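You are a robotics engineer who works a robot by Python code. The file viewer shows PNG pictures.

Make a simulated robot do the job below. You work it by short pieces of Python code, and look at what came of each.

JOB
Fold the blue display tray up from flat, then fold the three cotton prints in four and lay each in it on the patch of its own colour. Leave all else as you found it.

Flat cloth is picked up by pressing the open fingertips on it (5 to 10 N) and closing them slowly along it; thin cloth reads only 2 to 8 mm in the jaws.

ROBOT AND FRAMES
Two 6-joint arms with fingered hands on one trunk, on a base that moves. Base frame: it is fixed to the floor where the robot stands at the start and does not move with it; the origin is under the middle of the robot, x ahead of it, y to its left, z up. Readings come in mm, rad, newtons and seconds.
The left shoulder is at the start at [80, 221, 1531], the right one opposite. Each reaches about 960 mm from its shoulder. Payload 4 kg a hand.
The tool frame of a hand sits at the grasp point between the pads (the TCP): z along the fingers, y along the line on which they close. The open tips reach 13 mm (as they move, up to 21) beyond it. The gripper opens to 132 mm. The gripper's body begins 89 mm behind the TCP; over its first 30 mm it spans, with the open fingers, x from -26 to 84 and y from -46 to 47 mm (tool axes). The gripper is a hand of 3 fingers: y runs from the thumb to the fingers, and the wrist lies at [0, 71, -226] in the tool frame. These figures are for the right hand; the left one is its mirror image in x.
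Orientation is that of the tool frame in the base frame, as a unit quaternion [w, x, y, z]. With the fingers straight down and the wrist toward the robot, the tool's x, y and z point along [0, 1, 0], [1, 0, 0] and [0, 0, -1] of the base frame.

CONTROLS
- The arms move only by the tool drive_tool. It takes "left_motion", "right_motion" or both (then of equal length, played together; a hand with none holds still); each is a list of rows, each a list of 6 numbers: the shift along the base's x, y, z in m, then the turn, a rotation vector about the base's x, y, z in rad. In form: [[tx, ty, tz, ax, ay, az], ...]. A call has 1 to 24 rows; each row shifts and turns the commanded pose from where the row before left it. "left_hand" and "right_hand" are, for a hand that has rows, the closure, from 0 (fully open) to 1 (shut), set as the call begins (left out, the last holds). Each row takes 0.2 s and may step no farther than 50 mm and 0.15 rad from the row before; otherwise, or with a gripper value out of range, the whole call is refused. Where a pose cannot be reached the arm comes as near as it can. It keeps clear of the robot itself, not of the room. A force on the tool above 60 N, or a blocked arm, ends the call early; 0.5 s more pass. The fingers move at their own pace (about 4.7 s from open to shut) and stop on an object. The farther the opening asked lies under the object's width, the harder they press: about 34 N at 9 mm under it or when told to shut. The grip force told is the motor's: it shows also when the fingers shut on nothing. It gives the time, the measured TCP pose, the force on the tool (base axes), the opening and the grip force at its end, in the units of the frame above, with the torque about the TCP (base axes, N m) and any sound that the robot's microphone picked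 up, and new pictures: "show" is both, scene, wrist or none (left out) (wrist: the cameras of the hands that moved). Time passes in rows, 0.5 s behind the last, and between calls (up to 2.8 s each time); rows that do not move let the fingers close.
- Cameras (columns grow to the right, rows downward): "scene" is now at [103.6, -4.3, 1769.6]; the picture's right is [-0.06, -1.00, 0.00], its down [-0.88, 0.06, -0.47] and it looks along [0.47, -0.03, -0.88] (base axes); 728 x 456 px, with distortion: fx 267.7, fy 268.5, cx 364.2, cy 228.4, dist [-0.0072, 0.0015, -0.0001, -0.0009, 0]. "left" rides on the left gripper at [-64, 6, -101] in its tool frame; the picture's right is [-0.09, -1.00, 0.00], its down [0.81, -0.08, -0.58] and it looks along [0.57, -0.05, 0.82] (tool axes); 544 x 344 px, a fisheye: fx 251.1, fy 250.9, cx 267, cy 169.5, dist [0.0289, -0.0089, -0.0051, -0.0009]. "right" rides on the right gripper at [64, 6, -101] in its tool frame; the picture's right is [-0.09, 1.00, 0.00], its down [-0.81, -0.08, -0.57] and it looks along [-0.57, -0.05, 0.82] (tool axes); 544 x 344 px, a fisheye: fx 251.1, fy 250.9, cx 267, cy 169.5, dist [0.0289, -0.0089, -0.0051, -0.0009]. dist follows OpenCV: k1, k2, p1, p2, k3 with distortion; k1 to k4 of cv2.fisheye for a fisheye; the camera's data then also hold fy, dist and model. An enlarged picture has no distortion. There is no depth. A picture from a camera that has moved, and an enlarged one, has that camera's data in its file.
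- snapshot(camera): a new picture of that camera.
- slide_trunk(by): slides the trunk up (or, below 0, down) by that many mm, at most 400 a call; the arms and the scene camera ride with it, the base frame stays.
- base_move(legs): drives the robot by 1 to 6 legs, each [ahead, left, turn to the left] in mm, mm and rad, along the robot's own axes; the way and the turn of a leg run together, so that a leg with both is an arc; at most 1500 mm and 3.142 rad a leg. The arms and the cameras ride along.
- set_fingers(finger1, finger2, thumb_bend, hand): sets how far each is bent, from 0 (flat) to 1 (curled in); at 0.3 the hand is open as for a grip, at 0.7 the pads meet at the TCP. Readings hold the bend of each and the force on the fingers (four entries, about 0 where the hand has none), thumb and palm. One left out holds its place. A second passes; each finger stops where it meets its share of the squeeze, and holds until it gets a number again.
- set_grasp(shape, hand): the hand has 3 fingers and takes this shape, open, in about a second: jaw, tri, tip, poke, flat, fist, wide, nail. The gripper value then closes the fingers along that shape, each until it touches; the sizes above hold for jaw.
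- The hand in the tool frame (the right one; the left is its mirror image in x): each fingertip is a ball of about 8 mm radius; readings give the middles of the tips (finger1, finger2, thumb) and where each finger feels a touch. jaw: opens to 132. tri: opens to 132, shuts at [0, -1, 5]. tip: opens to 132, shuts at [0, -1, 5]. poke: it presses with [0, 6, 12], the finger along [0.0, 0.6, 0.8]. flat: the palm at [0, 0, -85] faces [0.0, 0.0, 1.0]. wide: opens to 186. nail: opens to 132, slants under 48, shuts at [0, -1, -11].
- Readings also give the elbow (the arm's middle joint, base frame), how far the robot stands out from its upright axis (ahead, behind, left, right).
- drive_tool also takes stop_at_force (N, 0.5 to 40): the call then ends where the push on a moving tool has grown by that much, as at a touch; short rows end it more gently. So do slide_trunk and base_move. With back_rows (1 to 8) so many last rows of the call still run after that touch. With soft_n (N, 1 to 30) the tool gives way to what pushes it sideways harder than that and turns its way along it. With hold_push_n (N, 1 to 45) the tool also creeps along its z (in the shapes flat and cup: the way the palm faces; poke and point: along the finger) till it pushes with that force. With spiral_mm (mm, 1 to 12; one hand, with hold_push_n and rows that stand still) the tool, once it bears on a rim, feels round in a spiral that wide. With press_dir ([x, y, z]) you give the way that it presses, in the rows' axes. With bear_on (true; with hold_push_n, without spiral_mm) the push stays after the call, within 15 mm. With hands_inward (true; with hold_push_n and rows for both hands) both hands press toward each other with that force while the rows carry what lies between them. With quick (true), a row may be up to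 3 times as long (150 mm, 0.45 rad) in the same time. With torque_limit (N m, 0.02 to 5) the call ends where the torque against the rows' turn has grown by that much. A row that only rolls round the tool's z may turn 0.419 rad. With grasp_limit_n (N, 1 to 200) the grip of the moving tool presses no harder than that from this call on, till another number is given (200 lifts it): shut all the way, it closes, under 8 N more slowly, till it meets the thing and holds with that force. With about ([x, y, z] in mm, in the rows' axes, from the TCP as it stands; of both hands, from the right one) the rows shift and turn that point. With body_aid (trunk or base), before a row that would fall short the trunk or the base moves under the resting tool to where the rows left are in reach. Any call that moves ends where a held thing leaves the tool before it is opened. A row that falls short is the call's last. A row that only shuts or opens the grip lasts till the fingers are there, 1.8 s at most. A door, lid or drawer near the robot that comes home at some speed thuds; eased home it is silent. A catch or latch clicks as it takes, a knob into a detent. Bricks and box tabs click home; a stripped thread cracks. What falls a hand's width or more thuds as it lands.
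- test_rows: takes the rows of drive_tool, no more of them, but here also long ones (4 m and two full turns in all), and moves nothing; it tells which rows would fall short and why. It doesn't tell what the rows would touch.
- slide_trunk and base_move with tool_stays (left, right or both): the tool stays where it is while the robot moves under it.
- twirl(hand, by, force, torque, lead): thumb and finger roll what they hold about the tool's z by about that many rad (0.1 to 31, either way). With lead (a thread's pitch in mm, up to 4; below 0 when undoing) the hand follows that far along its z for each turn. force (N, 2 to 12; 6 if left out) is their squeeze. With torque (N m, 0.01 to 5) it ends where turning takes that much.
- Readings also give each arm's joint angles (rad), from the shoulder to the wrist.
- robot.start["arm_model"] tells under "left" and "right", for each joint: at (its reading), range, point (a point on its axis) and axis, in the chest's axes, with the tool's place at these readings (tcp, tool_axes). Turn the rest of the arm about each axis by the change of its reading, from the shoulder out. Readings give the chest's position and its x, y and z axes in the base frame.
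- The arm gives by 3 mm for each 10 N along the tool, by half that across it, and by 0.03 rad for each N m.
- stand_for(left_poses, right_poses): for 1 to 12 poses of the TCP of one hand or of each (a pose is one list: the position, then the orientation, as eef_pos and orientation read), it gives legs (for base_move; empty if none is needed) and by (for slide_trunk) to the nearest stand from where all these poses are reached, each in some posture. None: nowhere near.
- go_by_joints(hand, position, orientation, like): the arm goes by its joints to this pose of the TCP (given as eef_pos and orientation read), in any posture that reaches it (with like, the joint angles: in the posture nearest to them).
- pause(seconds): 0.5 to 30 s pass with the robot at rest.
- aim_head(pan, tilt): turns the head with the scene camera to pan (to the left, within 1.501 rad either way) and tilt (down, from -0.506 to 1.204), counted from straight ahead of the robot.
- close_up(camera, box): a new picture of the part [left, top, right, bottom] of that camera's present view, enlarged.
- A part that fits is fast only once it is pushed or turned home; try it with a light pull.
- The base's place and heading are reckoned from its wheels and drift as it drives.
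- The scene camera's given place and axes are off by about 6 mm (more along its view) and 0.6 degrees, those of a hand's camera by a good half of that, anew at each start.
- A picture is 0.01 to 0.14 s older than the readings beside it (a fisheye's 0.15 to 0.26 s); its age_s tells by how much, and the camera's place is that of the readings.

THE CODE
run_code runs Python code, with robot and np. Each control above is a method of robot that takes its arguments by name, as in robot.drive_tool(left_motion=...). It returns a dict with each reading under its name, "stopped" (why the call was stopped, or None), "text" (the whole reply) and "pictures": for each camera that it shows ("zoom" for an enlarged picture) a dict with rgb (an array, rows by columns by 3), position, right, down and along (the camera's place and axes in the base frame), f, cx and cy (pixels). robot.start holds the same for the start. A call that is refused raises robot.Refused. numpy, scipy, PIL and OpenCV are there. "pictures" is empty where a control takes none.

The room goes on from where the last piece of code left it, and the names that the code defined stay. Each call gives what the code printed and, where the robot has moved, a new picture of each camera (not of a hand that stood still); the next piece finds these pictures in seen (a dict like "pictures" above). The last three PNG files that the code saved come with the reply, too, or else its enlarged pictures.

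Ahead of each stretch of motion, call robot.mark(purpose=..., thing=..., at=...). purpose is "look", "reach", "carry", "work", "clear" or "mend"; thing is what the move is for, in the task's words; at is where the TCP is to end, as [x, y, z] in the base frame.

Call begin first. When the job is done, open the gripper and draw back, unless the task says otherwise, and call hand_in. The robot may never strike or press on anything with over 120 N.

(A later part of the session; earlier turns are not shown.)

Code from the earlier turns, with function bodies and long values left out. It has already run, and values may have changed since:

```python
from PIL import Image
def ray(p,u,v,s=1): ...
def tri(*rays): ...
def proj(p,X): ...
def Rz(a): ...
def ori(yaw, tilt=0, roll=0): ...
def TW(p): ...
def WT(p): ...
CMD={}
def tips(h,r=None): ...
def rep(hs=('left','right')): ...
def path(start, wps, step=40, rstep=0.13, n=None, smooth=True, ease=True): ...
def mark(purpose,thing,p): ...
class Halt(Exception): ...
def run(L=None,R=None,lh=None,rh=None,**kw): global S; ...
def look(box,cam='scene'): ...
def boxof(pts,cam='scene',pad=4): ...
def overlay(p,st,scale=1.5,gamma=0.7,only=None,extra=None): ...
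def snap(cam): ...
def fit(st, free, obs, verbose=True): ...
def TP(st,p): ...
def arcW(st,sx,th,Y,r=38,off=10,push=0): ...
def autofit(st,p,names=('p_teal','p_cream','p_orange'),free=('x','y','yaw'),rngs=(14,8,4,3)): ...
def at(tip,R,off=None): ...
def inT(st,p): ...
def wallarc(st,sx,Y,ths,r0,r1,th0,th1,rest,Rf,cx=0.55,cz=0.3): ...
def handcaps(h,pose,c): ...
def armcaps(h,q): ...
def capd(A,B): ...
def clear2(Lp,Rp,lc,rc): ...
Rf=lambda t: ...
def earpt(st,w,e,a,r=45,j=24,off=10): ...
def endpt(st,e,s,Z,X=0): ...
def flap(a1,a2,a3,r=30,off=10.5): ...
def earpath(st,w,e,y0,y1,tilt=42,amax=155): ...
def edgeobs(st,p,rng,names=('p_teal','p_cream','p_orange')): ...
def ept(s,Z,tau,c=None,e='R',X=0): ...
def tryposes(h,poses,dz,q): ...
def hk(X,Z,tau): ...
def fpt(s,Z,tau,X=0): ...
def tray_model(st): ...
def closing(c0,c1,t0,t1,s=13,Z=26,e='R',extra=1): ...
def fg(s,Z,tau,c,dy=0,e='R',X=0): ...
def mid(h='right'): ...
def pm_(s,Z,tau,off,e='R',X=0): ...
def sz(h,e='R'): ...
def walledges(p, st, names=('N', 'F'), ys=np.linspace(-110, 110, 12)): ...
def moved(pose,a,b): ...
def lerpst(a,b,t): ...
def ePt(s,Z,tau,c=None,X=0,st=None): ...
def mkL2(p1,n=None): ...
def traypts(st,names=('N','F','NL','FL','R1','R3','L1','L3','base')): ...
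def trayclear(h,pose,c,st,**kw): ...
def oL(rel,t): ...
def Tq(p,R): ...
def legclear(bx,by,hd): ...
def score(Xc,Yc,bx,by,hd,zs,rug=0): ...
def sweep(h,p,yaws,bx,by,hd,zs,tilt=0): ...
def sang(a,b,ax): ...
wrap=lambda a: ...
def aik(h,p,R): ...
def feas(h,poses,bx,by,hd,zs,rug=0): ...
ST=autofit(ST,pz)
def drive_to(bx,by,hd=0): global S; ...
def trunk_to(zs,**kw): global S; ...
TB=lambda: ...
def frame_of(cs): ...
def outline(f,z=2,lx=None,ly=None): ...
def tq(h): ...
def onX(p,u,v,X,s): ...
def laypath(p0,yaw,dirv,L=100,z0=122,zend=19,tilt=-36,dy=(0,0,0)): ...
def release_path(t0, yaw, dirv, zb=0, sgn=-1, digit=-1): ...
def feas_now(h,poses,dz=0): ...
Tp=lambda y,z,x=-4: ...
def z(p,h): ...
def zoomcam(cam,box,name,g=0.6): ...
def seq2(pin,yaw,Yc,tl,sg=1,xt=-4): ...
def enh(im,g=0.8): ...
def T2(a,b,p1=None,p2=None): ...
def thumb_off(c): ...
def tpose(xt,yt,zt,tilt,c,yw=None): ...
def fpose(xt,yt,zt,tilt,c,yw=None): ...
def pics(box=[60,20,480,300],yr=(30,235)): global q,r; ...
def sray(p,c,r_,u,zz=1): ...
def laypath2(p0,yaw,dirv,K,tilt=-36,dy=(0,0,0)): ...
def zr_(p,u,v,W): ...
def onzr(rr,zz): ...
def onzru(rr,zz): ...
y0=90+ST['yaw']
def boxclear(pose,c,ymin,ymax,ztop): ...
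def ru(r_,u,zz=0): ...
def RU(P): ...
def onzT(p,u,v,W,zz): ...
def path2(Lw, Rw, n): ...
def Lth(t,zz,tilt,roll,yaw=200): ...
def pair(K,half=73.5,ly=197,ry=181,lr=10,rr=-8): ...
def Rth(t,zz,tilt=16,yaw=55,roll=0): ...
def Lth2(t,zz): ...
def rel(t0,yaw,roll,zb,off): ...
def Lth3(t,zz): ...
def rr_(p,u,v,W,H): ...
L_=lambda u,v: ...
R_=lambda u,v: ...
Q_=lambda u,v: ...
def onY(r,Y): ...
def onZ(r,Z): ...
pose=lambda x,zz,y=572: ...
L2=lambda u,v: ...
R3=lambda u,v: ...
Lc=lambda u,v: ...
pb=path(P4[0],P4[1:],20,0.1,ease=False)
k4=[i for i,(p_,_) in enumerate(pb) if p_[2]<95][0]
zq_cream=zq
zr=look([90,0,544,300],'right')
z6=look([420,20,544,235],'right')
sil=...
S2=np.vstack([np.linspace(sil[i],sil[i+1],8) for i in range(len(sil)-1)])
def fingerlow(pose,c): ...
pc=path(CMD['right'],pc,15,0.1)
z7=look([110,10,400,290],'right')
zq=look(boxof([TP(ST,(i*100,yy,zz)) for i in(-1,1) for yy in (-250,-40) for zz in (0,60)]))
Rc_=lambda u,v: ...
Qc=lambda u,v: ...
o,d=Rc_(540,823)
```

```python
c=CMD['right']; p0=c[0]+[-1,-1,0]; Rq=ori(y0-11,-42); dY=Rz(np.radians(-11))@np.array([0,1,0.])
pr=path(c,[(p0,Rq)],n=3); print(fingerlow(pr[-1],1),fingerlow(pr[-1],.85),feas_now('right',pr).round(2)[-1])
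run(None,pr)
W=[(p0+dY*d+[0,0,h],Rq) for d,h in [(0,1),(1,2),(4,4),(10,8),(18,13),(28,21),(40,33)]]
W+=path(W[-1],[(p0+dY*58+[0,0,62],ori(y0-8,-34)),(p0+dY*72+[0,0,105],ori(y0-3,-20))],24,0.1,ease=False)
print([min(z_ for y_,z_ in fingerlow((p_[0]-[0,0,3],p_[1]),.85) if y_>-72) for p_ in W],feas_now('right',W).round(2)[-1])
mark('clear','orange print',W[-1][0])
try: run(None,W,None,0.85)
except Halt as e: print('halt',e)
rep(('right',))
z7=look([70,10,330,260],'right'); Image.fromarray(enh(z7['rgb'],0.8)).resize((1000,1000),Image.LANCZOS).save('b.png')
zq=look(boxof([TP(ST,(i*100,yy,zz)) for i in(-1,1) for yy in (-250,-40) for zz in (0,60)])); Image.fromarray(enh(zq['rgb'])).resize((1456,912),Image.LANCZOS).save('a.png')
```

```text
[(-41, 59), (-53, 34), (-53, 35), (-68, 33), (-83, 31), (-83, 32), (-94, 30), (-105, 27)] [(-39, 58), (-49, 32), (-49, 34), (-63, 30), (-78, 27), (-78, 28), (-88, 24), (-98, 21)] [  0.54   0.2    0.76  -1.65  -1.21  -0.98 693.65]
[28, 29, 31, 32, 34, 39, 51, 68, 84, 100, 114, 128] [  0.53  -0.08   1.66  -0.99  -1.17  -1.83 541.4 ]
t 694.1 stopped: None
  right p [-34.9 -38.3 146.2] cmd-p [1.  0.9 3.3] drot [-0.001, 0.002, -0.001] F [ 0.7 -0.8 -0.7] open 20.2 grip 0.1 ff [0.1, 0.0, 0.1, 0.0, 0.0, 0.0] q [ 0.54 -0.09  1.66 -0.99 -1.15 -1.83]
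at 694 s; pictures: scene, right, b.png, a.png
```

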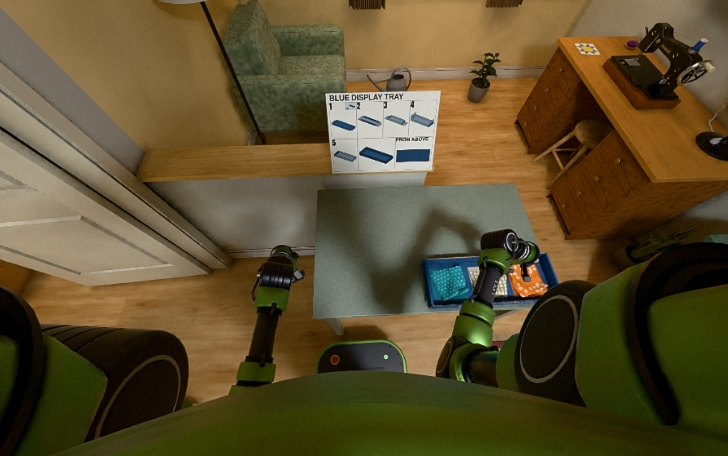

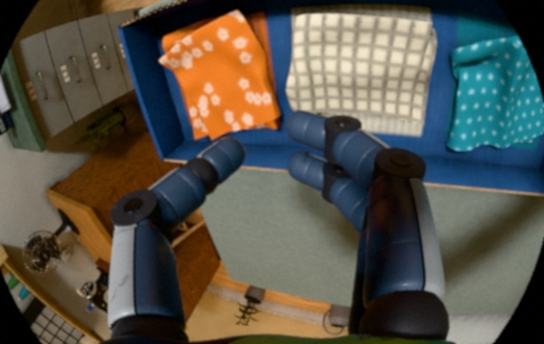

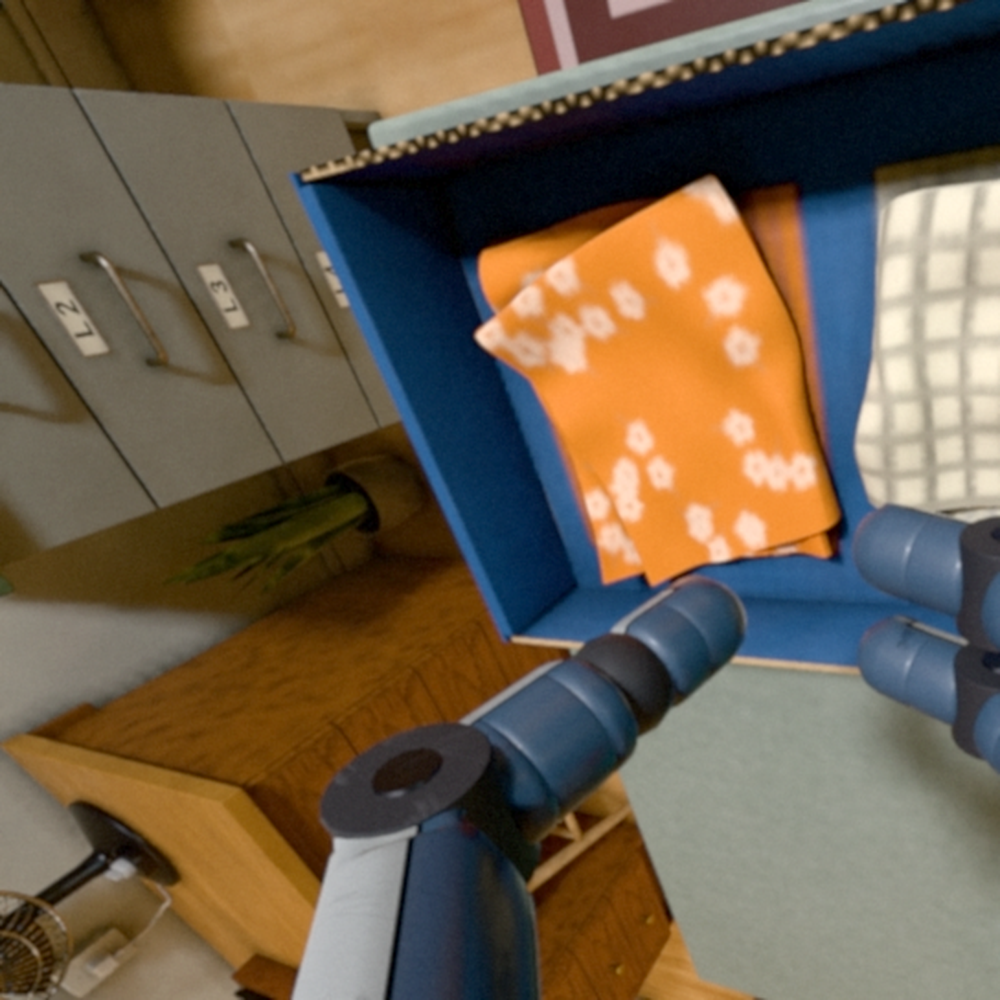

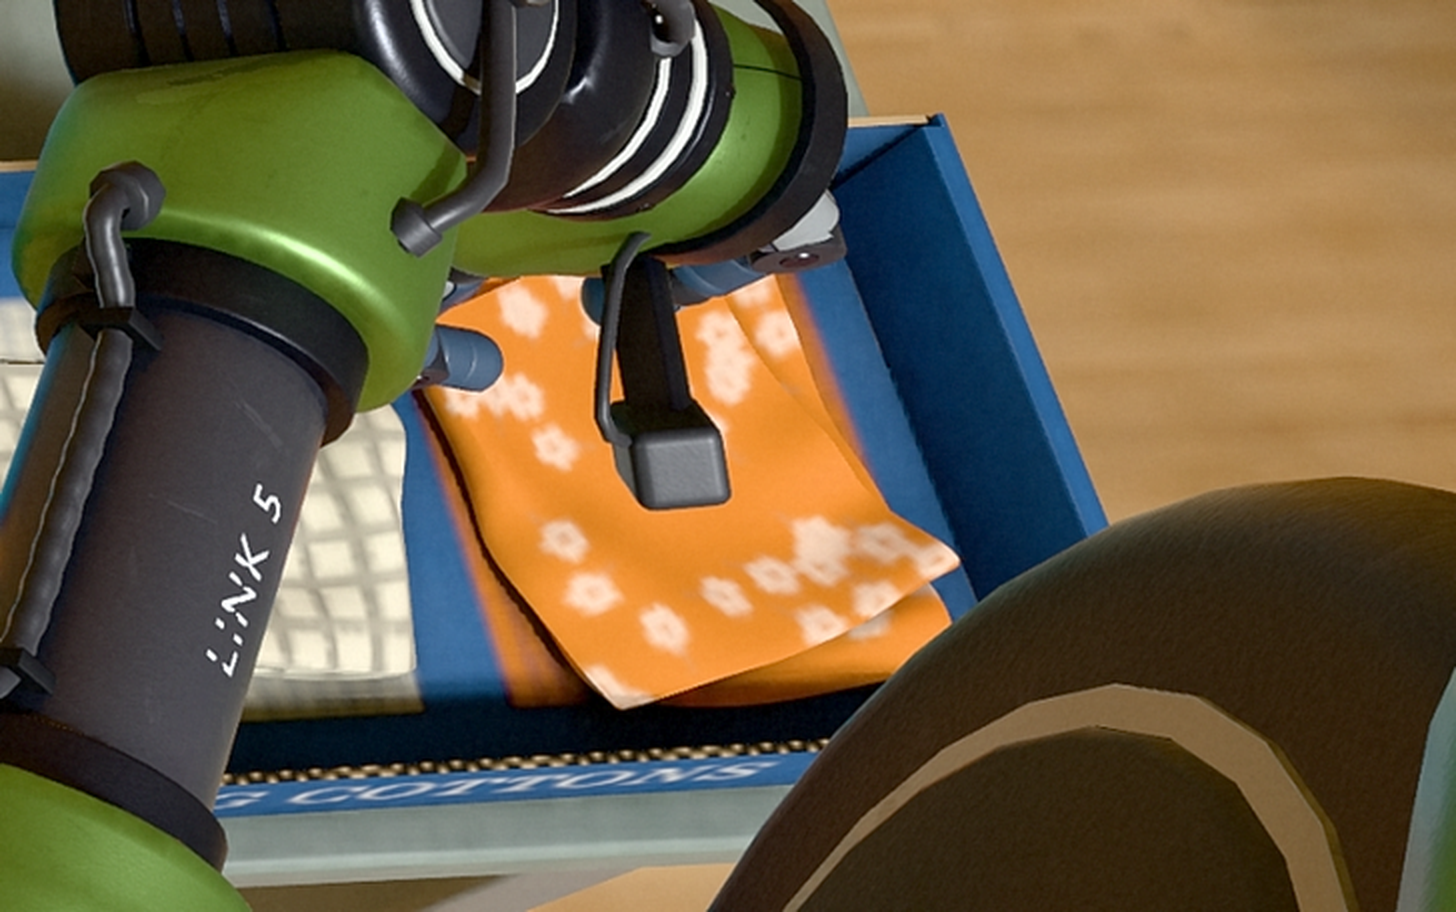

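```python
Rc_=lambda u,v: rr_(z7,u,v,1000,1000); Qc=lambda u,v: rr_(zq,u,v,1456,912)
for nm,a,b in [('top near corner',(473,334),(960,562)),('crest near',(712,176),(622,710)),('lower near lobe',(479,262),(951,622)),('fl1',(672,263),(664,629)),('fl2',(725,296),(590,593)),('fl3',(741,347),(563,541)),('fl4',(627,300),(727,596)),('fl5',(596,322),(771,575)),('fl6',(738,427),(555,447)),('fl7',(749,530),(521,311)),('fl8',(598,503),(774,330)),('fl9',(562,274),(822,626))]:
    x,e=tri(Rc_(*a),Qc(*b)); print(nm,inT(ST,WT(x)).round(1),e)
for nm,a in [('far inner',(603,583)),('far outer',(650,587)),('crest far top',(838,525)),('crest far inner',(831,557))]:
    print(nm,[inT(ST,onZ(Rc_(*a),zz)).round(0).tolist()[0] for zz in (8,15,25)])
z8=look([150,5,290,145],'right'); Image.fromarray(enh(z8['rgb'],0.8)).resize((1000,1000),Image.LANCZOS).save('b.png')
z9=look([275,0,500,165],'right'); Image.fromarray(enh(z9['rgb'],0.8)).resize((1000,1000),Image.LANCZOS).save('c.png')
zt=look(boxof([TP(ST,(i*90,yy,zz)) for i in(-1,1) for yy in (50,240) for zz in (0,50)])); Image.fromarray(enh(zt['rgb'],0.9)).resize((1456,912),Image.LANCZOS).save('a.png')
```

```text
top near corner [[ -34.8 -208.7   29.1]] [0.3, 0.3]
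crest near [[ -67.3 -107.8   17. ]] [0.3, 0.3]
lower near lobe [[ -54.4 -192.9   34.4]] [2.7, 2.7]
fl1 [[ -46.9 -125.4   20.2]] [0.1, 0.1]
fl2 [[ -35.4 -109.7   18. ]] [0.2, 0.2]
fl3 [[ -19.2 -109.6   13.3]] [0.0, 0.0]
fl4 [[ -37.9 -148.1   16.9]] [0.1, 0.1]
fl5 [[ -32.4 -163.8   15.7]] [0.2, 0.2]
fl6 [[   8.5 -117.9   10.8]] [0.1, 0.1]
fl7 [[  48.7 -120.    13.3]] [0.3, 0.3]
fl8 [[  41.5 -198.7    3.5]] [0.5, 0.5]
fl9 [[ -48.4 -169.6   19.9]] [0.2, 0.2]
far inner [[80.0, -208.0, 8.0], [76.0, -201.0, 15.0], [70.0, -192.0, 25.0]]
far outer [[81.0, -181.0, 8.0], [77.0, -176.0, 15.0], [71.0, -168.0, 25.0]]
crest far top [[49.0, -84.0, 8.0], [46.0, -81.0, 15.0], [41.0, -78.0, 25.0]]
crest far inner [[63.0, -88.0, 8.0], [59.0, -86.0, 15.0], [54.0, -82.0, 25.0]]
at 694 s; pictures: b.png, c.png, a.png
```

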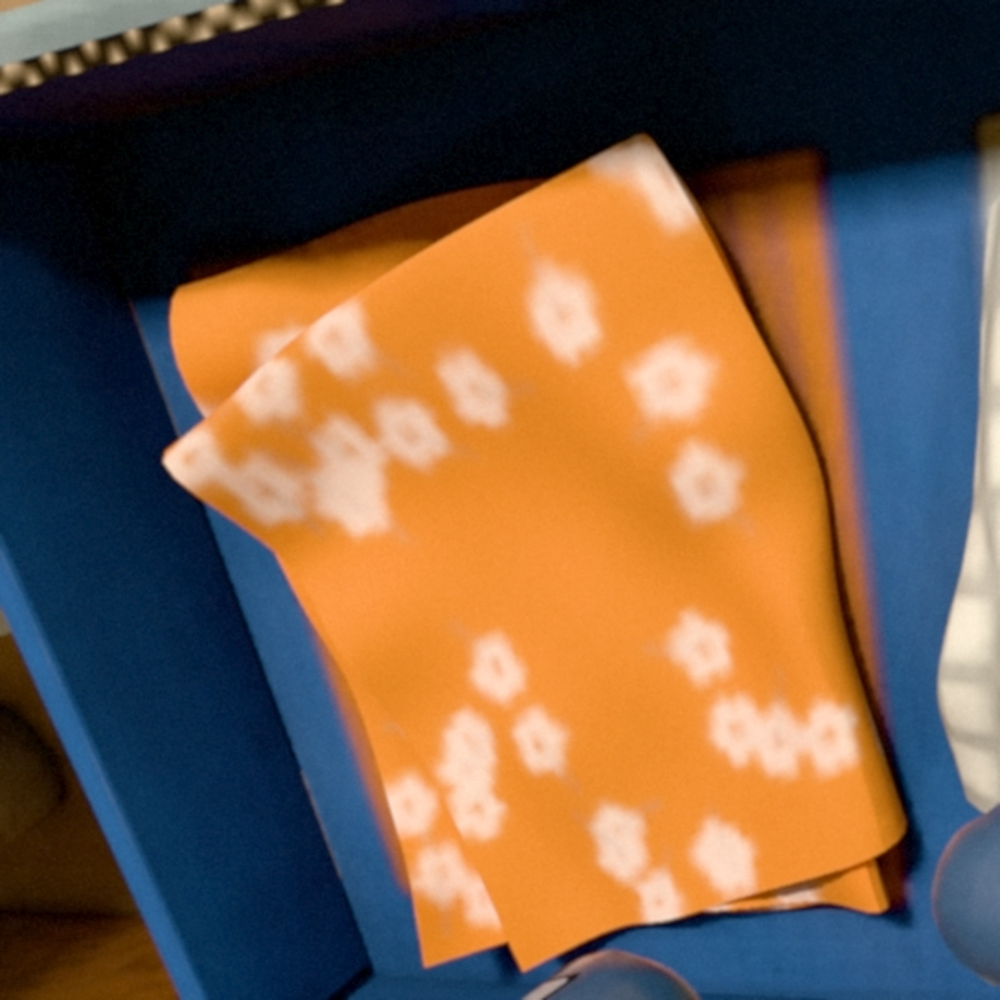

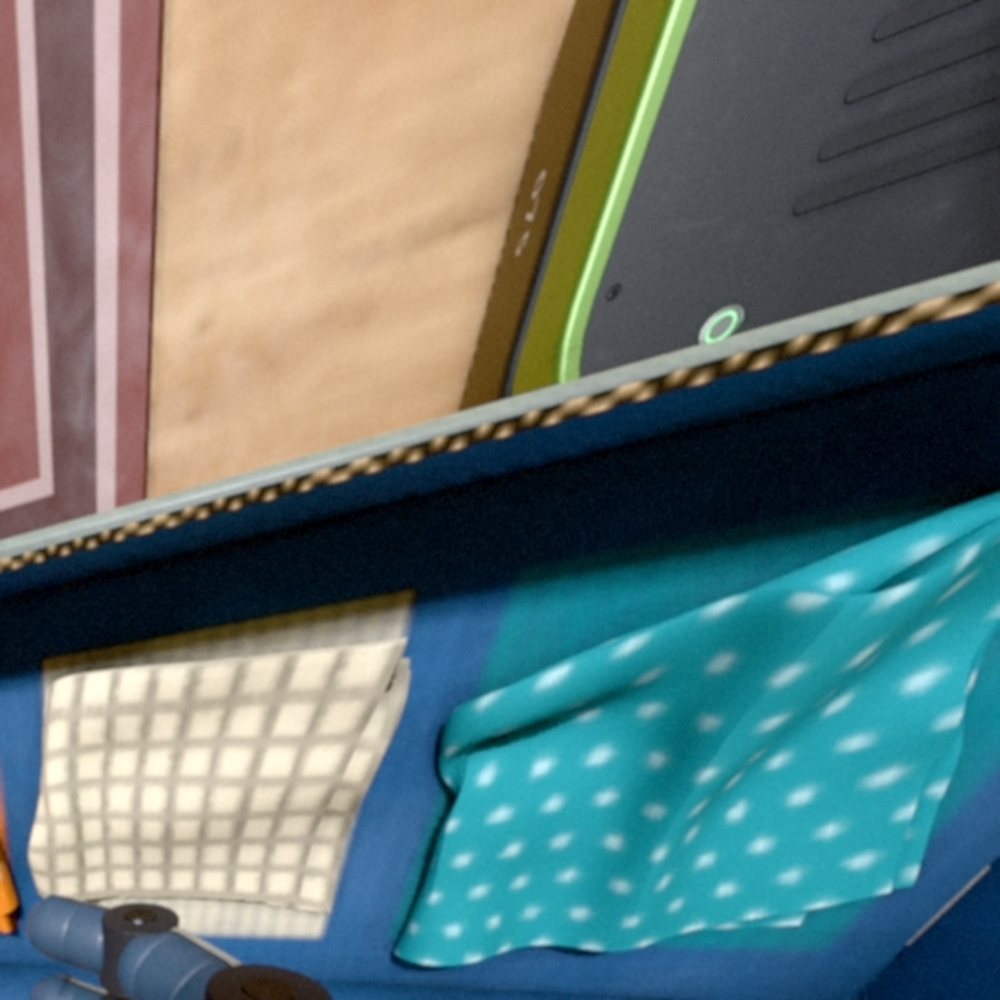

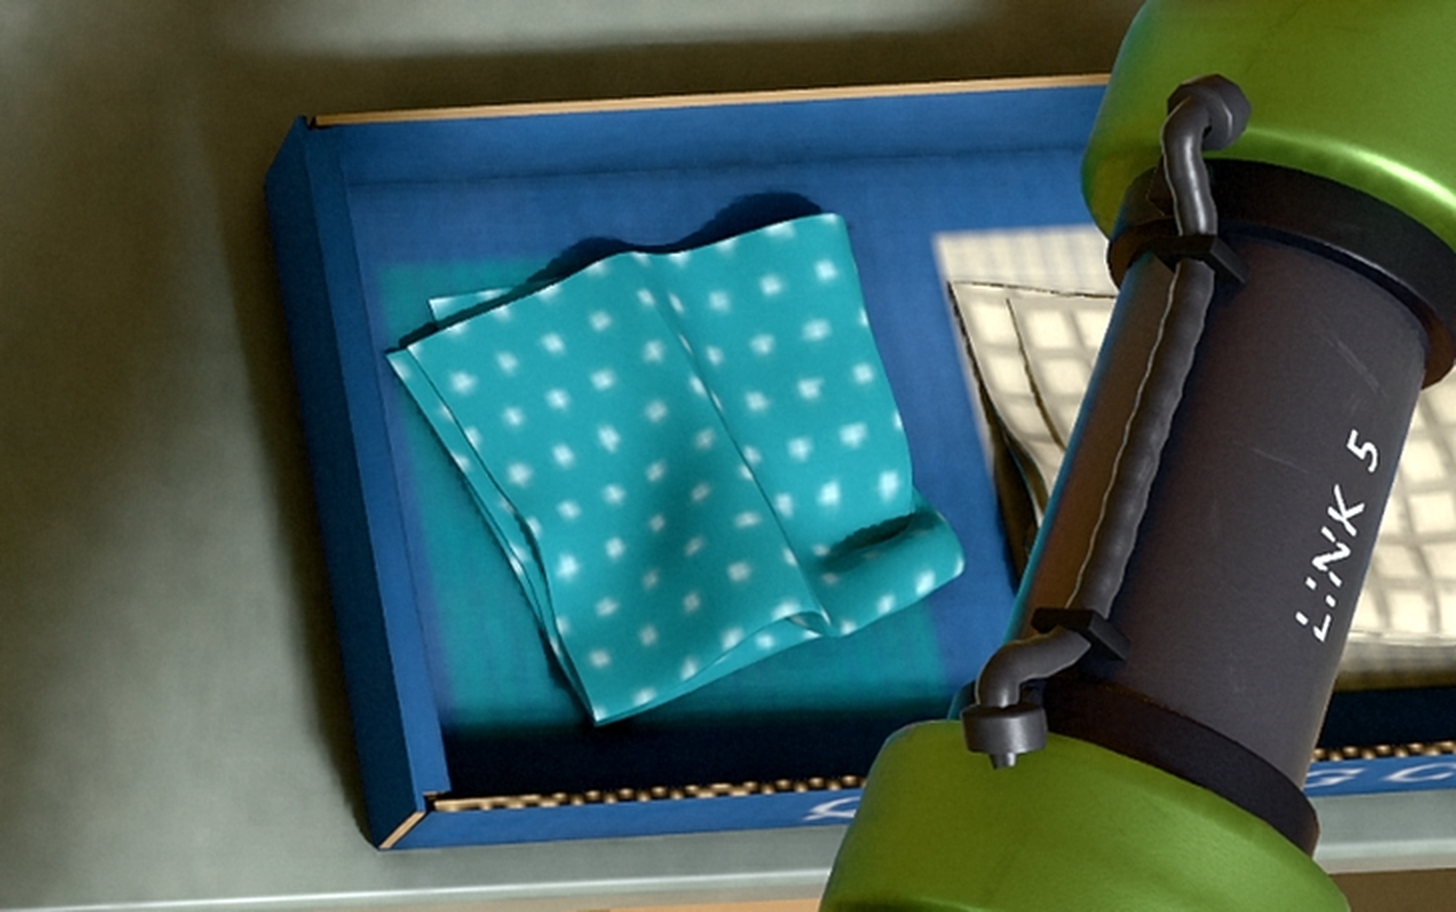

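```python
z9=look([445,28,530,160],'right'); Image.fromarray(enh(z9['rgb'],0.8)).resize((1000,1000),Image.LANCZOS).save('c.png')
import cv2
from scipy import ndimage as ndi
def dots(p,smin):
    im=p['rgb'].astype(float); r=ndi.gaussian_filter(im[...,0],1.5); bg=ndi.median_filter(r,25); gb=ndi.median_filter(im[...,1],25)
    d=(r-bg); teal=(gb>bg*1.8)&(gb>50); mx=(ndi.maximum_filter(d,13)==d)&(d>smin)&teal
    return np.argwhere(mx)[:,::-1]
D1=dots(zt,40); D2=dots(z9,30); print(len(D1),len(D2))
pts=[]
for a in D1:
    c=[]
    for b in D2:
        x,e=tri(ray(zt,*a),ray(z9,*b)); P=inT(ST,WT(x))[0]
        if e[0]<1.2 and 2<P[2]<52: c.append((P.round(0).tolist(),e[0]))
    print((a*2).tolist(),c)
```

```text
109 85
[1010, 82] []
[980, 84] []
[910, 88] []
[860, 90] []
[830, 92] []
[782, 94] []
[762, 96] []
[670, 100] []
[638, 102] []
[608, 104] []
[566, 106] []
[524, 108] []
[830, 216] [([62.0, 99.0, 25.0], 0.0)]
[776, 226] [([61.0, 113.0, 24.0], 0.3)]
[726, 242] [([59.0, 125.0, 17.0], 0.0)]
[640, 254] [([62.0, 143.0, 3.0], 0.3), ([56.0, 149.0, 19.0], 0.1)]
[678, 254] [([57.0, 137.0, 13.0], 0.1), ([52.0, 142.0, 28.0], 0.4)]
[596, 264] [([54.0, 161.0, 20.0], 0.0)]
[824, 268] [([54.0, 97.0, 9.0], 0.8), ([48.0, 103.0, 24.0], 0.1), ([39.0, 114.0, 51.0], 0.2)]
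[770, 284] [([46.0, 117.0, 19.0], 0.1)]
[548, 288] [([49.0, 174.0, 16.0], 0.1), ([47.0, 176.0, 22.0], 0.6)]
[488, 292] [([52.0, 187.0, 8.0], 0.3)]
[644, 294] [([49.0, 146.0, 8.0], 0.4), ([44.0, 152.0, 23.0], 0.0), ([39.0, 157.0, 38.0], 0.1), ([37.0, 159.0, 44.0], 0.5)]
[718, 298] [([45.0, 129.0, 14.0], 0.0), ([40.0, 134.0, 27.0], 0.5), ([36.0, 139.0, 41.0], 0.1)]
[436, 300] [([50.0, 202.0, 9.0], 0.2)]
[676, 302] [([44.0, 141.0, 16.0], 0.4), ([40.0, 146.0, 31.0], 0.7), ([35.0, 151.0, 45.0], 0.7), ([33.0, 153.0, 51.0], 0.2)]
[502, 308] [([45.0, 186.0, 14.0], 0.1), ([43.0, 189.0, 23.0], 0.8)]
[862, 316] [([36.0, 95.0, 20.0], 0.2), ([27.0, 107.0, 52.0], 1.1)]
[600, 318] [([40.0, 163.0, 19.0], 0.0), ([35.0, 168.0, 36.0], 0.9)]
[456, 326] [([41.0, 199.0, 14.0], 0.2), ([35.0, 205.0, 34.0], 0.3)]
[816, 328] [([34.0, 107.0, 20.0], 0.4)]
[554, 340] [([36.0, 175.0, 15.0], 0.2), ([26.0, 184.0, 43.0], 0.8)]
[762, 342] [([32.0, 120.0, 15.0], 0.3), ([20.0, 134.0, 51.0], 0.7), ([23.0, 131.0, 43.0], 0.1)]
[412, 346] [([37.0, 211.0, 13.0], 0.2)]
[652, 348] [([29.0, 153.0, 24.0], 0.2), ([33.0, 149.0, 14.0], 1.1), ([26.0, 157.0, 38.0], 0.9)]
[712, 352] [([30.0, 134.0, 14.0], 0.0), ([23.0, 142.0, 38.0], 0.6)]
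[506, 360] [([24.0, 194.0, 34.0], 0.8), ([31.0, 188.0, 14.0], 0.1)]
[398, 366] [([32.0, 215.0, 10.0], 0.1)]
[862, 370] [([22.0, 98.0, 20.0], 0.2)]
[602, 376] [([28.0, 160.0, 4.0], 1.0), ([25.0, 164.0, 16.0], 0.1), ([16.0, 174.0, 44.0], 0.1)]
[462, 378] [([27.0, 200.0, 13.0], 0.0)]
[696, 382] [([18.0, 145.0, 28.0], 0.0), ([16.0, 148.0, 38.0], 0.8)]
[808, 386] [([10.0, 123.0, 44.0], 0.8), ([19.0, 112.0, 18.0], 0.2)]
[558, 396] [([21.0, 176.0, 14.0], 0.1)]
[756, 398] [([7.0, 137.0, 46.0], 0.6), ([17.0, 126.0, 16.0], 0.1), ([13.0, 131.0, 30.0], 0.5)]
[444, 408] []
[656, 408] [([7.0, 162.0, 45.0], 0.1), ([14.0, 154.0, 21.0], 0.1)]
[512, 414] [([17.0, 189.0, 13.0], 0.1)]
[896, 418] [([9.0, 92.0, 19.0], 0.0)]
[984, 428] []
[852, 432] [([0.0, 110.0, 33.0], 1.1), ([6.0, 104.0, 19.0], 0.0)]
[472, 434] [([12.0, 200.0, 14.0], 0.2)]
[608, 434] [([12.0, 162.0, 5.0], 0.8), ([10.0, 165.0, 14.0], 0.0), ([3.0, 175.0, 43.0], 1.0)]
[704, 436] [([-2.0, 152.0, 46.0], 0.7), ([4.0, 146.0, 29.0], 0.2), ([7.0, 143.0, 20.0], 0.1), ([3.0, 148.0, 37.0], 1.0)]
[800, 444] [([-0.0, 123.0, 31.0], 0.4), ([3.0, 118.0, 18.0], 0.1), ([9.0, 112.0, 3.0], 1.1)]
[750, 450] [([-5.0, 140.0, 43.0], 1.0), ([3.0, 130.0, 17.0], 0.2), ([7.0, 125.0, 3.0], 0.1)]
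[562, 452] [([0.0, 184.0, 34.0], 0.2), ([6.0, 178.0, 13.0], 0.0)]
[460, 458] [([6.0, 204.0, 12.0], 0.1)]
[654, 468] [([-7.0, 165.0, 44.0], 1.0), ([-1.0, 157.0, 18.0], 0.1)]
[518, 470] [([2.0, 190.0, 14.0], 0.1)]
[746, 470] [([-11.0, 143.0, 46.0], 0.6), ([-7.0, 139.0, 34.0], 0.1)]
[888, 478] [([-15.0, 108.0, 45.0], 1.0), ([-11.0, 103.0, 32.0], 0.6), ([-6.0, 97.0, 17.0], 0.0)]
[614, 490] [([-4.0, 166.0, 13.0], 0.1)]
[698, 490] [([-14.0, 156.0, 44.0], 0.0), ([-5.0, 143.0, 8.0], 1.0)]
[830, 490] [([-12.0, 117.0, 29.0], 0.5), ([-14.0, 122.0, 42.0], 1.0), ([-8.0, 111.0, 15.0], 0.0)]
[784, 498] [([-10.0, 124.0, 16.0], 0.3)]
[504, 500] []
[568, 506] [([-8.0, 179.0, 14.0], 0.1)]
[748, 516] [([-23.0, 146.0, 47.0], 0.8), ([-20.0, 143.0, 38.0], 0.2)]
[656, 518] []
[534, 522] [([-13.0, 190.0, 18.0], 0.2)]
[694, 542] [([-27.0, 161.0, 49.0], 0.9), ([-26.0, 159.0, 43.0], 0.3), ([-17.0, 148.0, 11.0], 0.9)]
[614, 544] [([-24.0, 175.0, 33.0], 0.4), ([-22.0, 173.0, 25.0], 1.0), ([-19.0, 170.0, 14.0], 0.1)]
[820, 546] [([-31.0, 131.0, 51.0], 0.1), ([-25.0, 123.0, 29.0], 0.7), ([-22.0, 117.0, 15.0], 0.0)]
[790, 554] [([-31.0, 136.0, 43.0], 0.2), ([-24.0, 127.0, 20.0], 1.0), ([-21.0, 122.0, 5.0], 0.3)]
[516, 560] [([-21.0, 194.0, 10.0], 0.3)]
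[568, 562] [([-23.0, 184.0, 21.0], 0.9), ([-22.0, 182.0, 13.0], 0.3)]
[958, 564] [([-35.0, 93.0, 39.0], 0.7), ([-30.0, 86.0, 22.0], 0.2)]
[736, 568] [([-36.0, 151.0, 47.0], 1.0), ([-33.0, 149.0, 40.0], 0.1), ([-30.0, 145.0, 29.0], 0.6)]
[650, 574] [([-29.0, 164.0, 20.0], 1.1), ([-26.0, 160.0, 8.0], 0.6)]
[830, 574] [([-35.0, 126.0, 39.0], 0.4), ([-32.0, 121.0, 26.0], 0.1)]
[924, 580] [([-35.0, 98.0, 27.0], 0.1), ([-30.0, 91.0, 10.0], 1.1)]
[690, 598] [([-39.0, 163.0, 42.0], 0.8)]
[884, 600] [([-41.0, 111.0, 31.0], 0.1)]
[606, 602] [([-36.0, 178.0, 24.0], 0.7), ([-34.0, 175.0, 16.0], 0.1)]
[786, 606] [([-45.0, 142.0, 48.0], 0.0)]
[824, 610] [([-46.0, 131.0, 44.0], 0.3), ([-39.0, 119.0, 14.0], 0.8)]
[560, 620] [([-37.0, 187.0, 13.0], 0.3), ([-34.0, 184.0, 4.0], 0.9)]
[846, 624] [([-50.0, 129.0, 51.0], 1.0), ([-47.0, 123.0, 34.0], 0.1)]
[810, 630] [([-49.0, 135.0, 42.0], 0.6), ([-46.0, 128.0, 25.0], 0.5)]
[648, 632] [([-43.0, 168.0, 24.0], 0.0), ([-42.0, 166.0, 15.0], 0.9)]
[730, 634] [([-49.0, 154.0, 40.0], 0.3), ([-45.0, 147.0, 20.0], 0.3)]
[766, 636] [([-52.0, 146.0, 42.0], 1.0), ([-51.0, 148.0, 48.0], 1.0), ([-48.0, 142.0, 32.0], 0.0), ([-46.0, 141.0, 28.0], 1.0)]
[554, 640] []
[598, 654] []
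[688, 666] [([-52.0, 160.0, 22.0], 0.0), ([-48.0, 156.0, 11.0], 1.1)]
[644, 692] []
[766, 784] []
[738, 786] []
[706, 788] []
[676, 790] []
[642, 792] []
[610, 794] []
[576, 796] []
[484, 798] []
[516, 798] []
[548, 798] []
[450, 800] []
[412, 814] []
at 694 s; pictures: c.png
```

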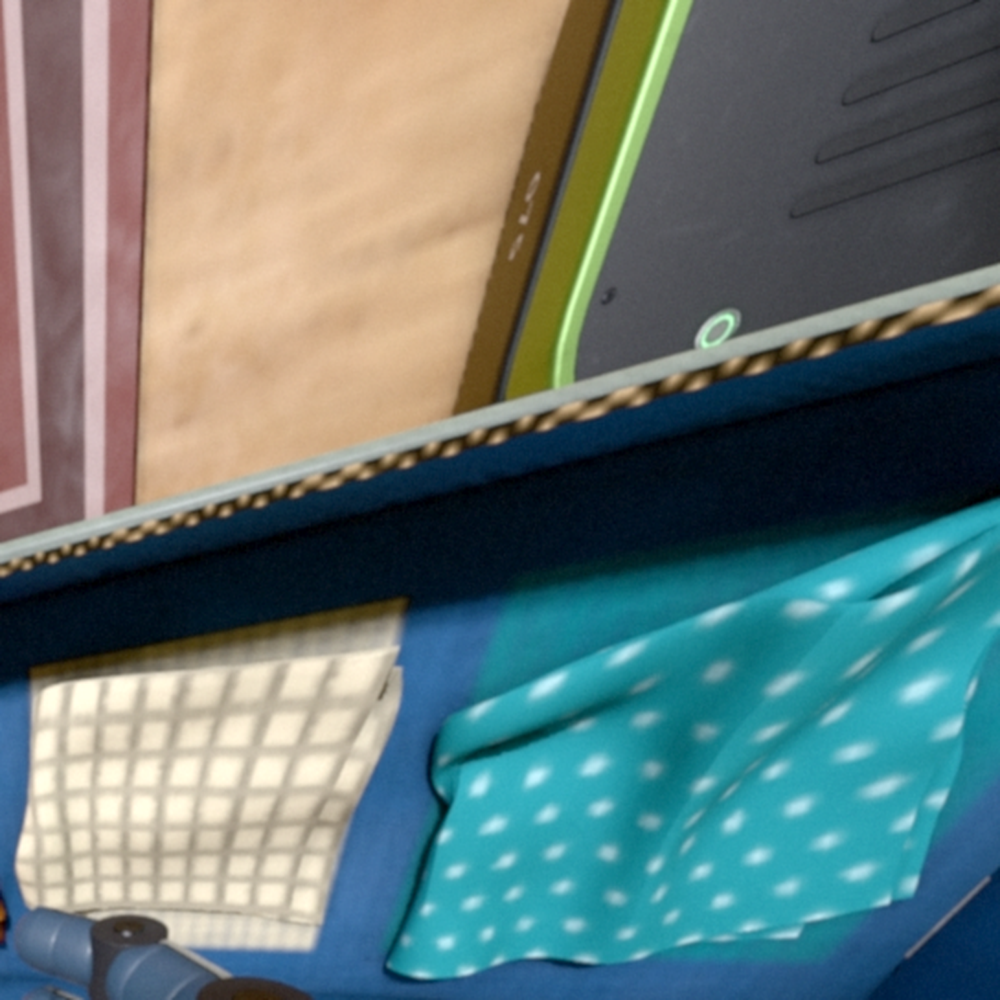

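```python
Rt=ori(y0+3,-12); fo=np.array([0,74.5-66*.75,4.6])
tp=lambda xt,yt,zz: at(TP(ST,(xt,yt,zz)),Rt,fo)
pr=path(CMD['right'],[(TP(ST,(-15,50,135)),ori(y0,-16)),tp(-29,143,88),tp(-30,144,66)],32,0.1)
print(len(pr),feas_now('right',pr+[tp(-30,144,14)]).round(2)[[0,-2,-1]],trayclear('right',tp(-30,144,14),.75,ST))
mark('reach','teal print',tp(-30,144,50)[0]); run(None,pr,None,0.75); rep(('right',)); print(inT(ST,tips('right')).round(1))
z9=look([150,30,450,260],'right'); Image.fromarray(enh(z9['rgb'],0.8)).resize((1000,1000),Image.LANCZOS).save('c.png')
```

```text
8 [[  0.5   -0.1    1.69  -0.98  -1.18  -1.83 534.23]
 [  0.17  -0.3    1.69  -0.93  -1.29  -1.57 533.43]
 [  0.17  -0.25   1.49  -0.97  -1.2   -1.44 579.47]] (31.3, 'f0/N')
t 696.8 stopped: None
  right p [-72.5 122.3  71.9] cmd-p [1.3 1.1 3.8] drot [-0.004, 0.001, 0.0] F [0.9 0.1 0. ] open 32.2 grip 0.0 ff [0.0, 0.0, 0.0, 0.1, 0.0, 0.0] q [ 0.18 -0.3   1.69 -0.93 -1.27 -1.57]
[[-43.2 141.2  61.4]
 [-19.4 142.3  62.2]
 [-28.4  94.3  73.2]]
at 697 s; pictures: scene, right, c.png
```

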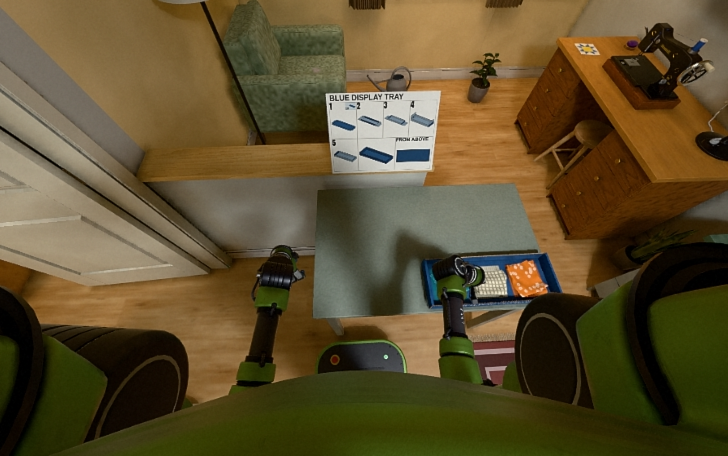

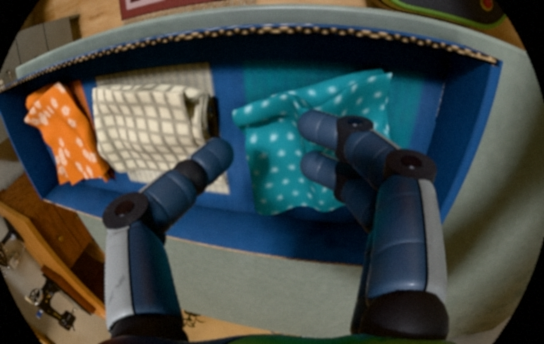

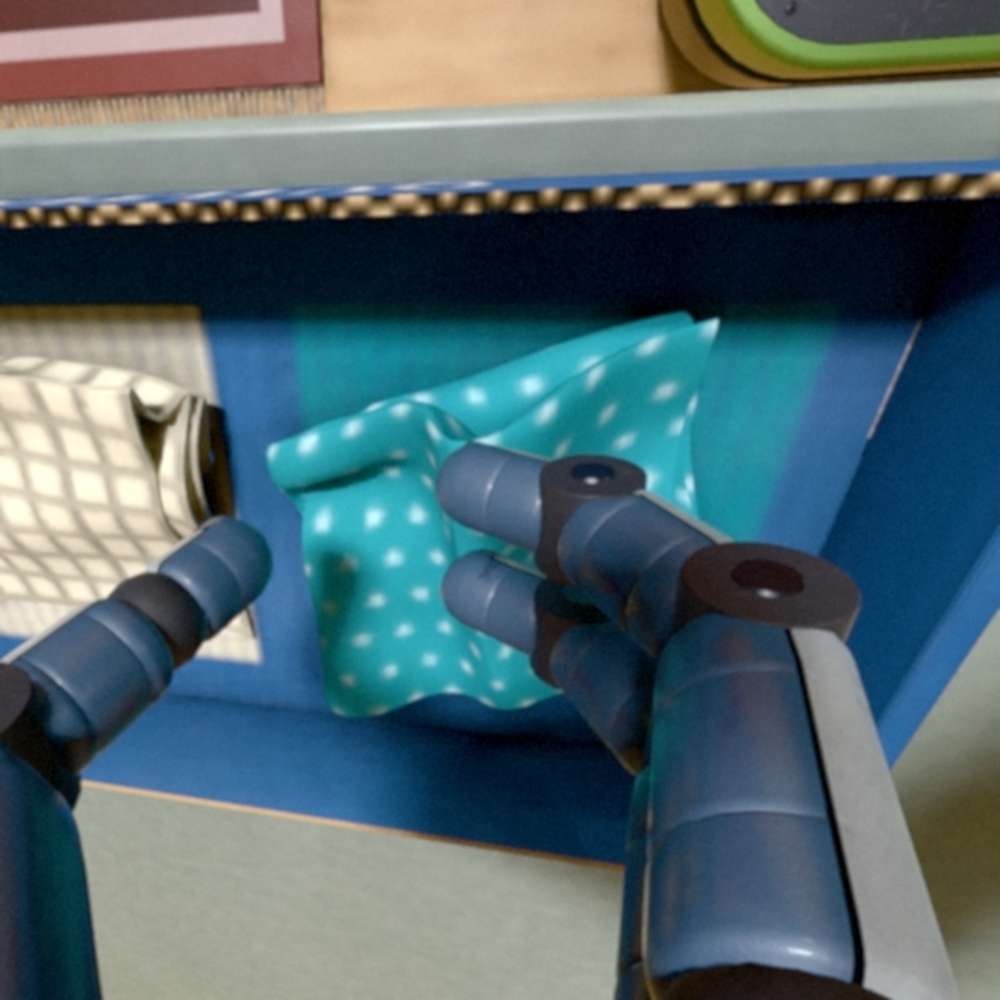

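```python
from PIL import ImageDraw
za=look([235,65,375,205],'right'); im=Image.fromarray(enh(za['rgb'],0.8)).resize((1000,1000),Image.LANCZOS); dr=ImageDraw.Draw(im); k=1000/za['rgb'].shape[1]
for P in [(-45,142,48),(-33,149,40),(-20,143,38),(4,146,29),(18,145,28),(44,152,23),(-24,127,20),(-10,124,16),(-46,128,25),(-49,154,40),(-43,168,24)]:
    u,v=proj(za,TW(TP(ST,P)))[0]*k; dr.ellipse([u-4,v-4,u+4,v+4],outline=(255,0,0)); dr.text((u+5,v),str(P),fill=(255,255,0))
im.save('c.png')
Rc_=lambda u,v: rr_(z9,u,v,1000,1000); Qc=lambda u,v: rr_(zt,u,v,1456,912)
for nm,a,b in [('hem near',(718,319),(594,718)),('d1',(651,346),(644,693)),('d2',(596,376),(688,666)),('d3',(546,412),(730,634)),('lower d',(531,385),(766,637)),('fold d1',(308,443),(924,580)),('fold d2',(352,428),(884,601)),('valley',(420,400),(830,632))]:
    x,e=tri(Rc_(*a),Qc(*b)); print(nm,inT(ST,WT(x)).round(1),e)
zb=look([25,70,230,200],'right'); Image.fromarray(enh(zb['rgb'],0.9)).resize((1000,1000),Image.LANCZOS).save('b.png')
zq=look(boxof([TP(ST,(i*100,yy,zz)) for i in(-1,1) for yy in (-250,-40) for zz in (0,60)])); Image.fromarray(enh(zq['rgb'])).resize((1456,912),Image.LANCZOS).save('a.png')
```

```text
hem near [[-62.2 185.1  20.6]] [0.2, 0.2]
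d1 [[-57.5 172.5  24. ]] [0.2, 0.2]
d2 [[-52.6 161.9  28.8]] [0.1, 0.1]
d3 [[-46.9 152.2  35.3]] [0.1, 0.1]
lower d [[-52.9 147.6  44.9]] [2.6, 2.6]
fold d1 [[-32.8  95.5  22.5]] [0.4, 0.4]
fold d2 [[-37.7 107.5  23.9]] [0.3, 0.3]
valley [[-45.9 124.4  27.2]] [0.2, 0.2]
at 697 s; pictures: c.png, b.png, a.png
```

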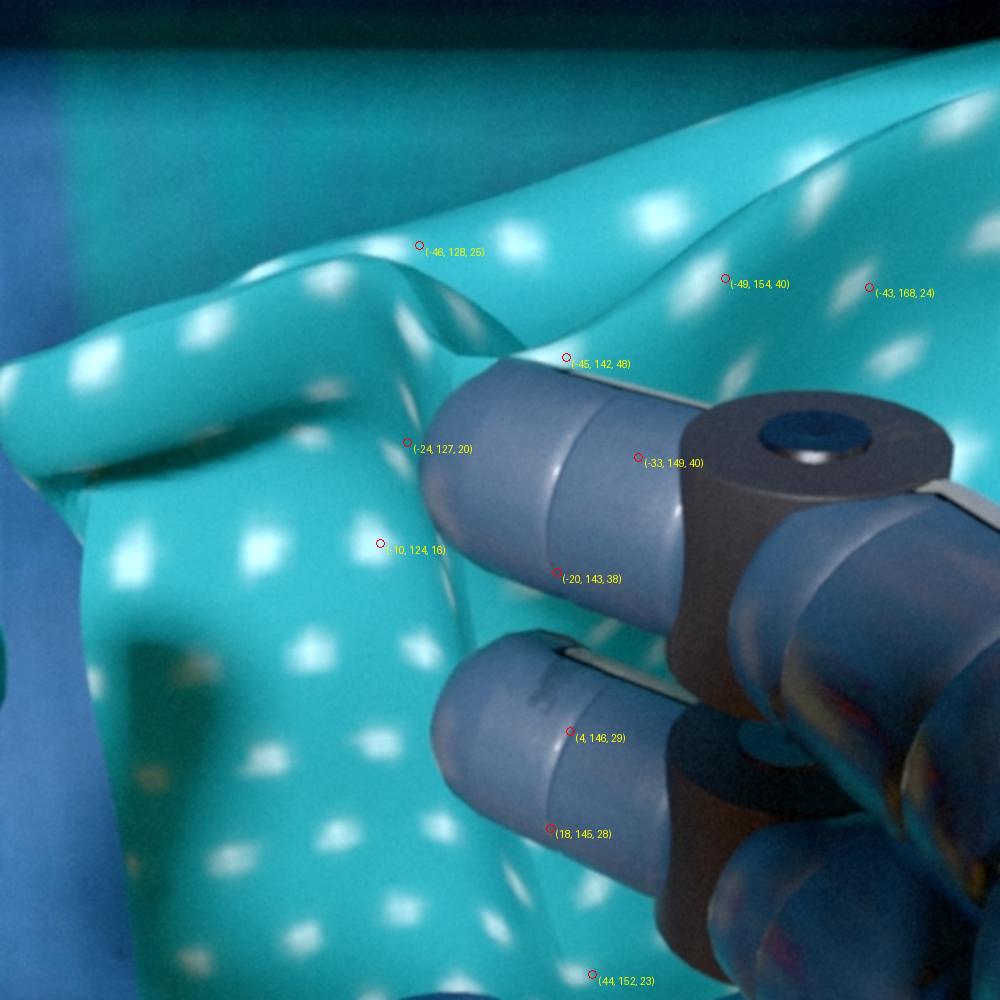

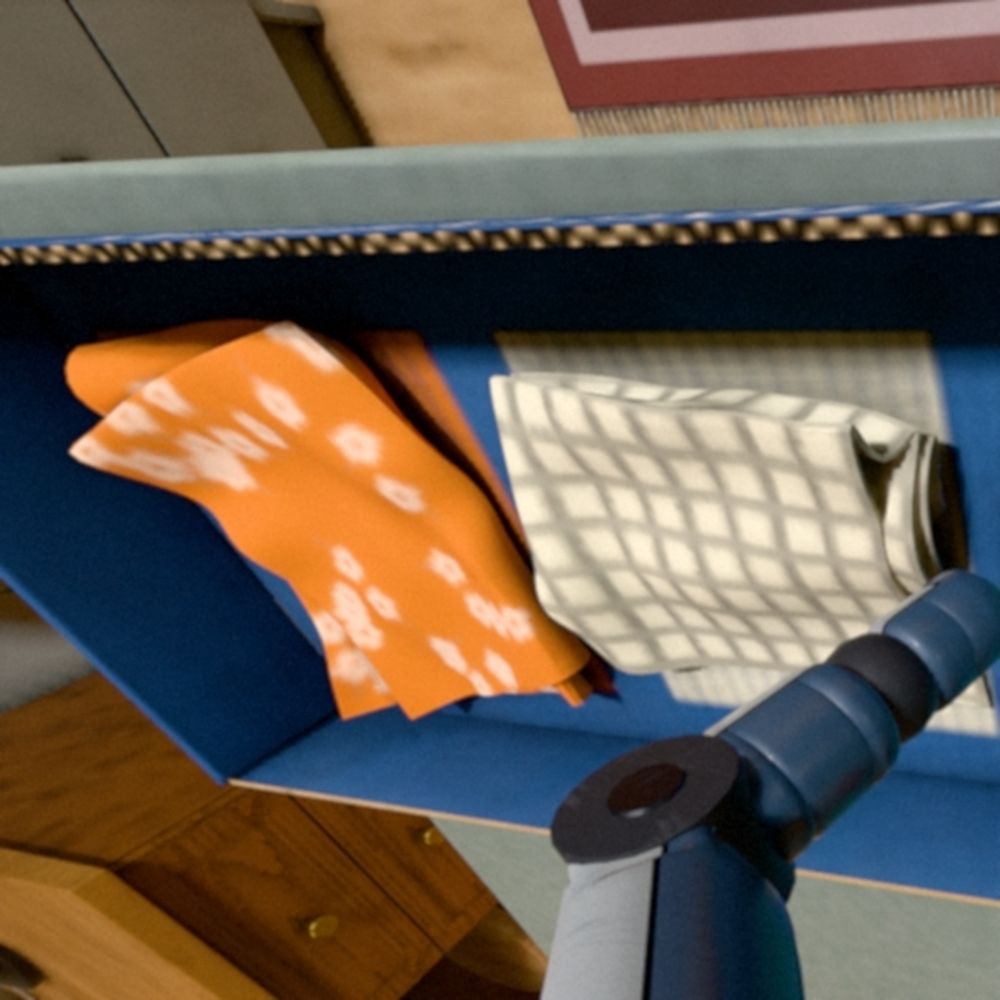

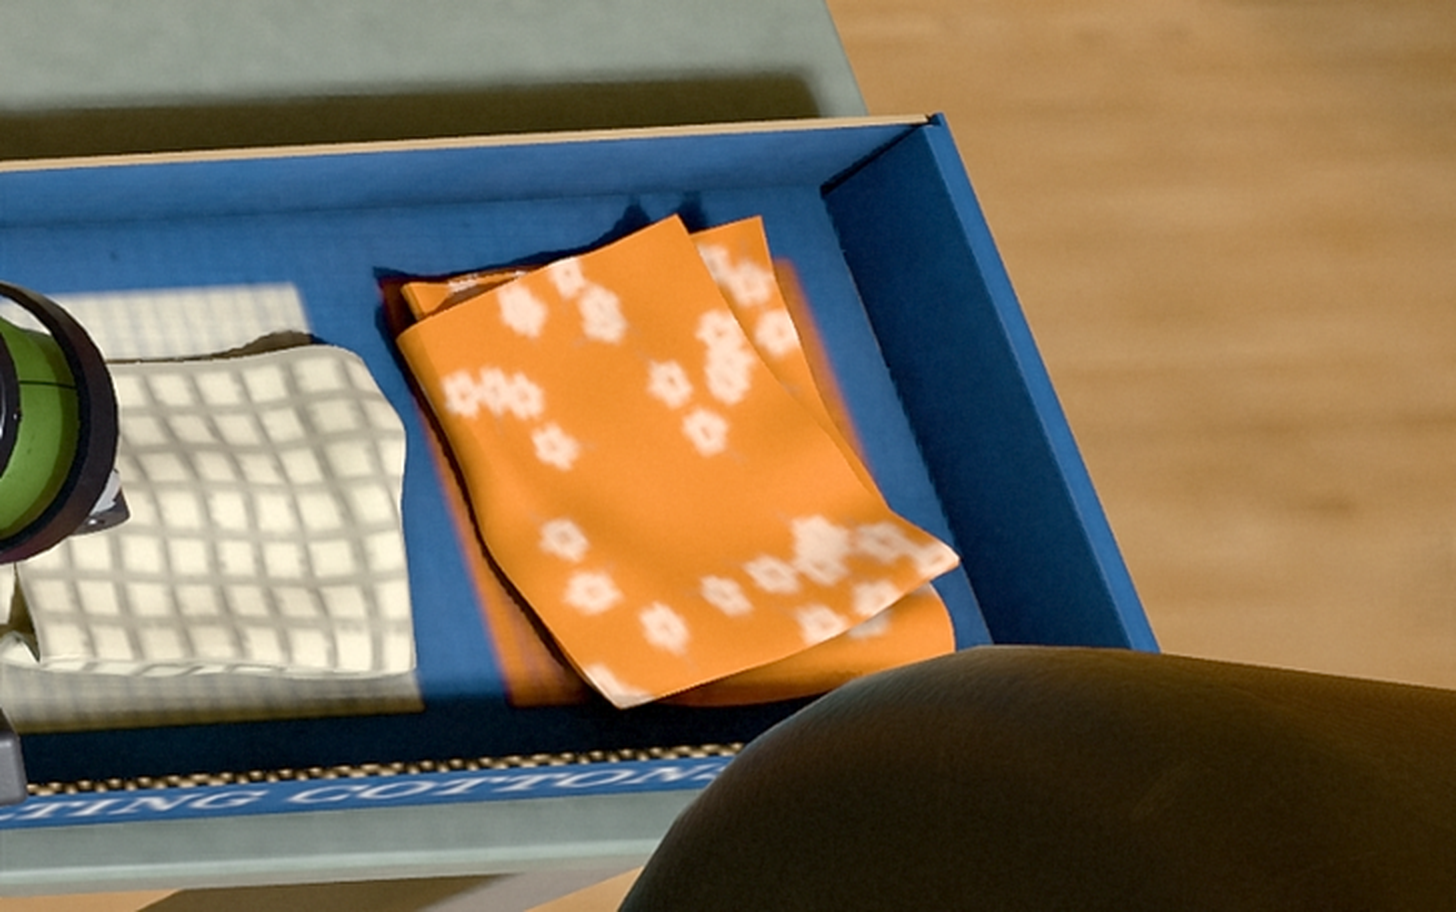

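```python
K=[(-26,140,56),(-26,140,49),(-26,144,43),(-26,148,36),(-26,151,29),(-26,152.5,23),(-26,153,18),(-26,153,14.5)]
pr=[tp(x+1,y+1.5,zz+3) for x,y,zz in K]
mark('work','teal print',pr[-1][0]); run(None,pr,stop_at_force=6); rep(('right',)); print(inT(ST,tips('right')).round(1))
z9=look([170,30,430,250],'right'); Image.fromarray(enh(z9['rgb'],0.8)).resize((1000,1000),Image.LANCZOS).save('c.png')
```

```text
t 699.4 stopped: None
  right p [-67.  132.6  25.5] cmd-p [0.7 1.3 1.7] drot [-0.002, 0.001, 0.0] F [-0.2  0.2  4.1] open 32.9 grip 0.0 ff [0.1, 0.0, 0.0, 0.1, 0.1, 0.0] q [ 0.14 -0.25  1.5  -0.96 -1.22 -1.43]
[[-37.8 151.9  15.1]
 [-13.9 152.6  15.7]
 [-22.9 104.6  26.8]]
at 699 s; pictures: scene, right, c.png
```

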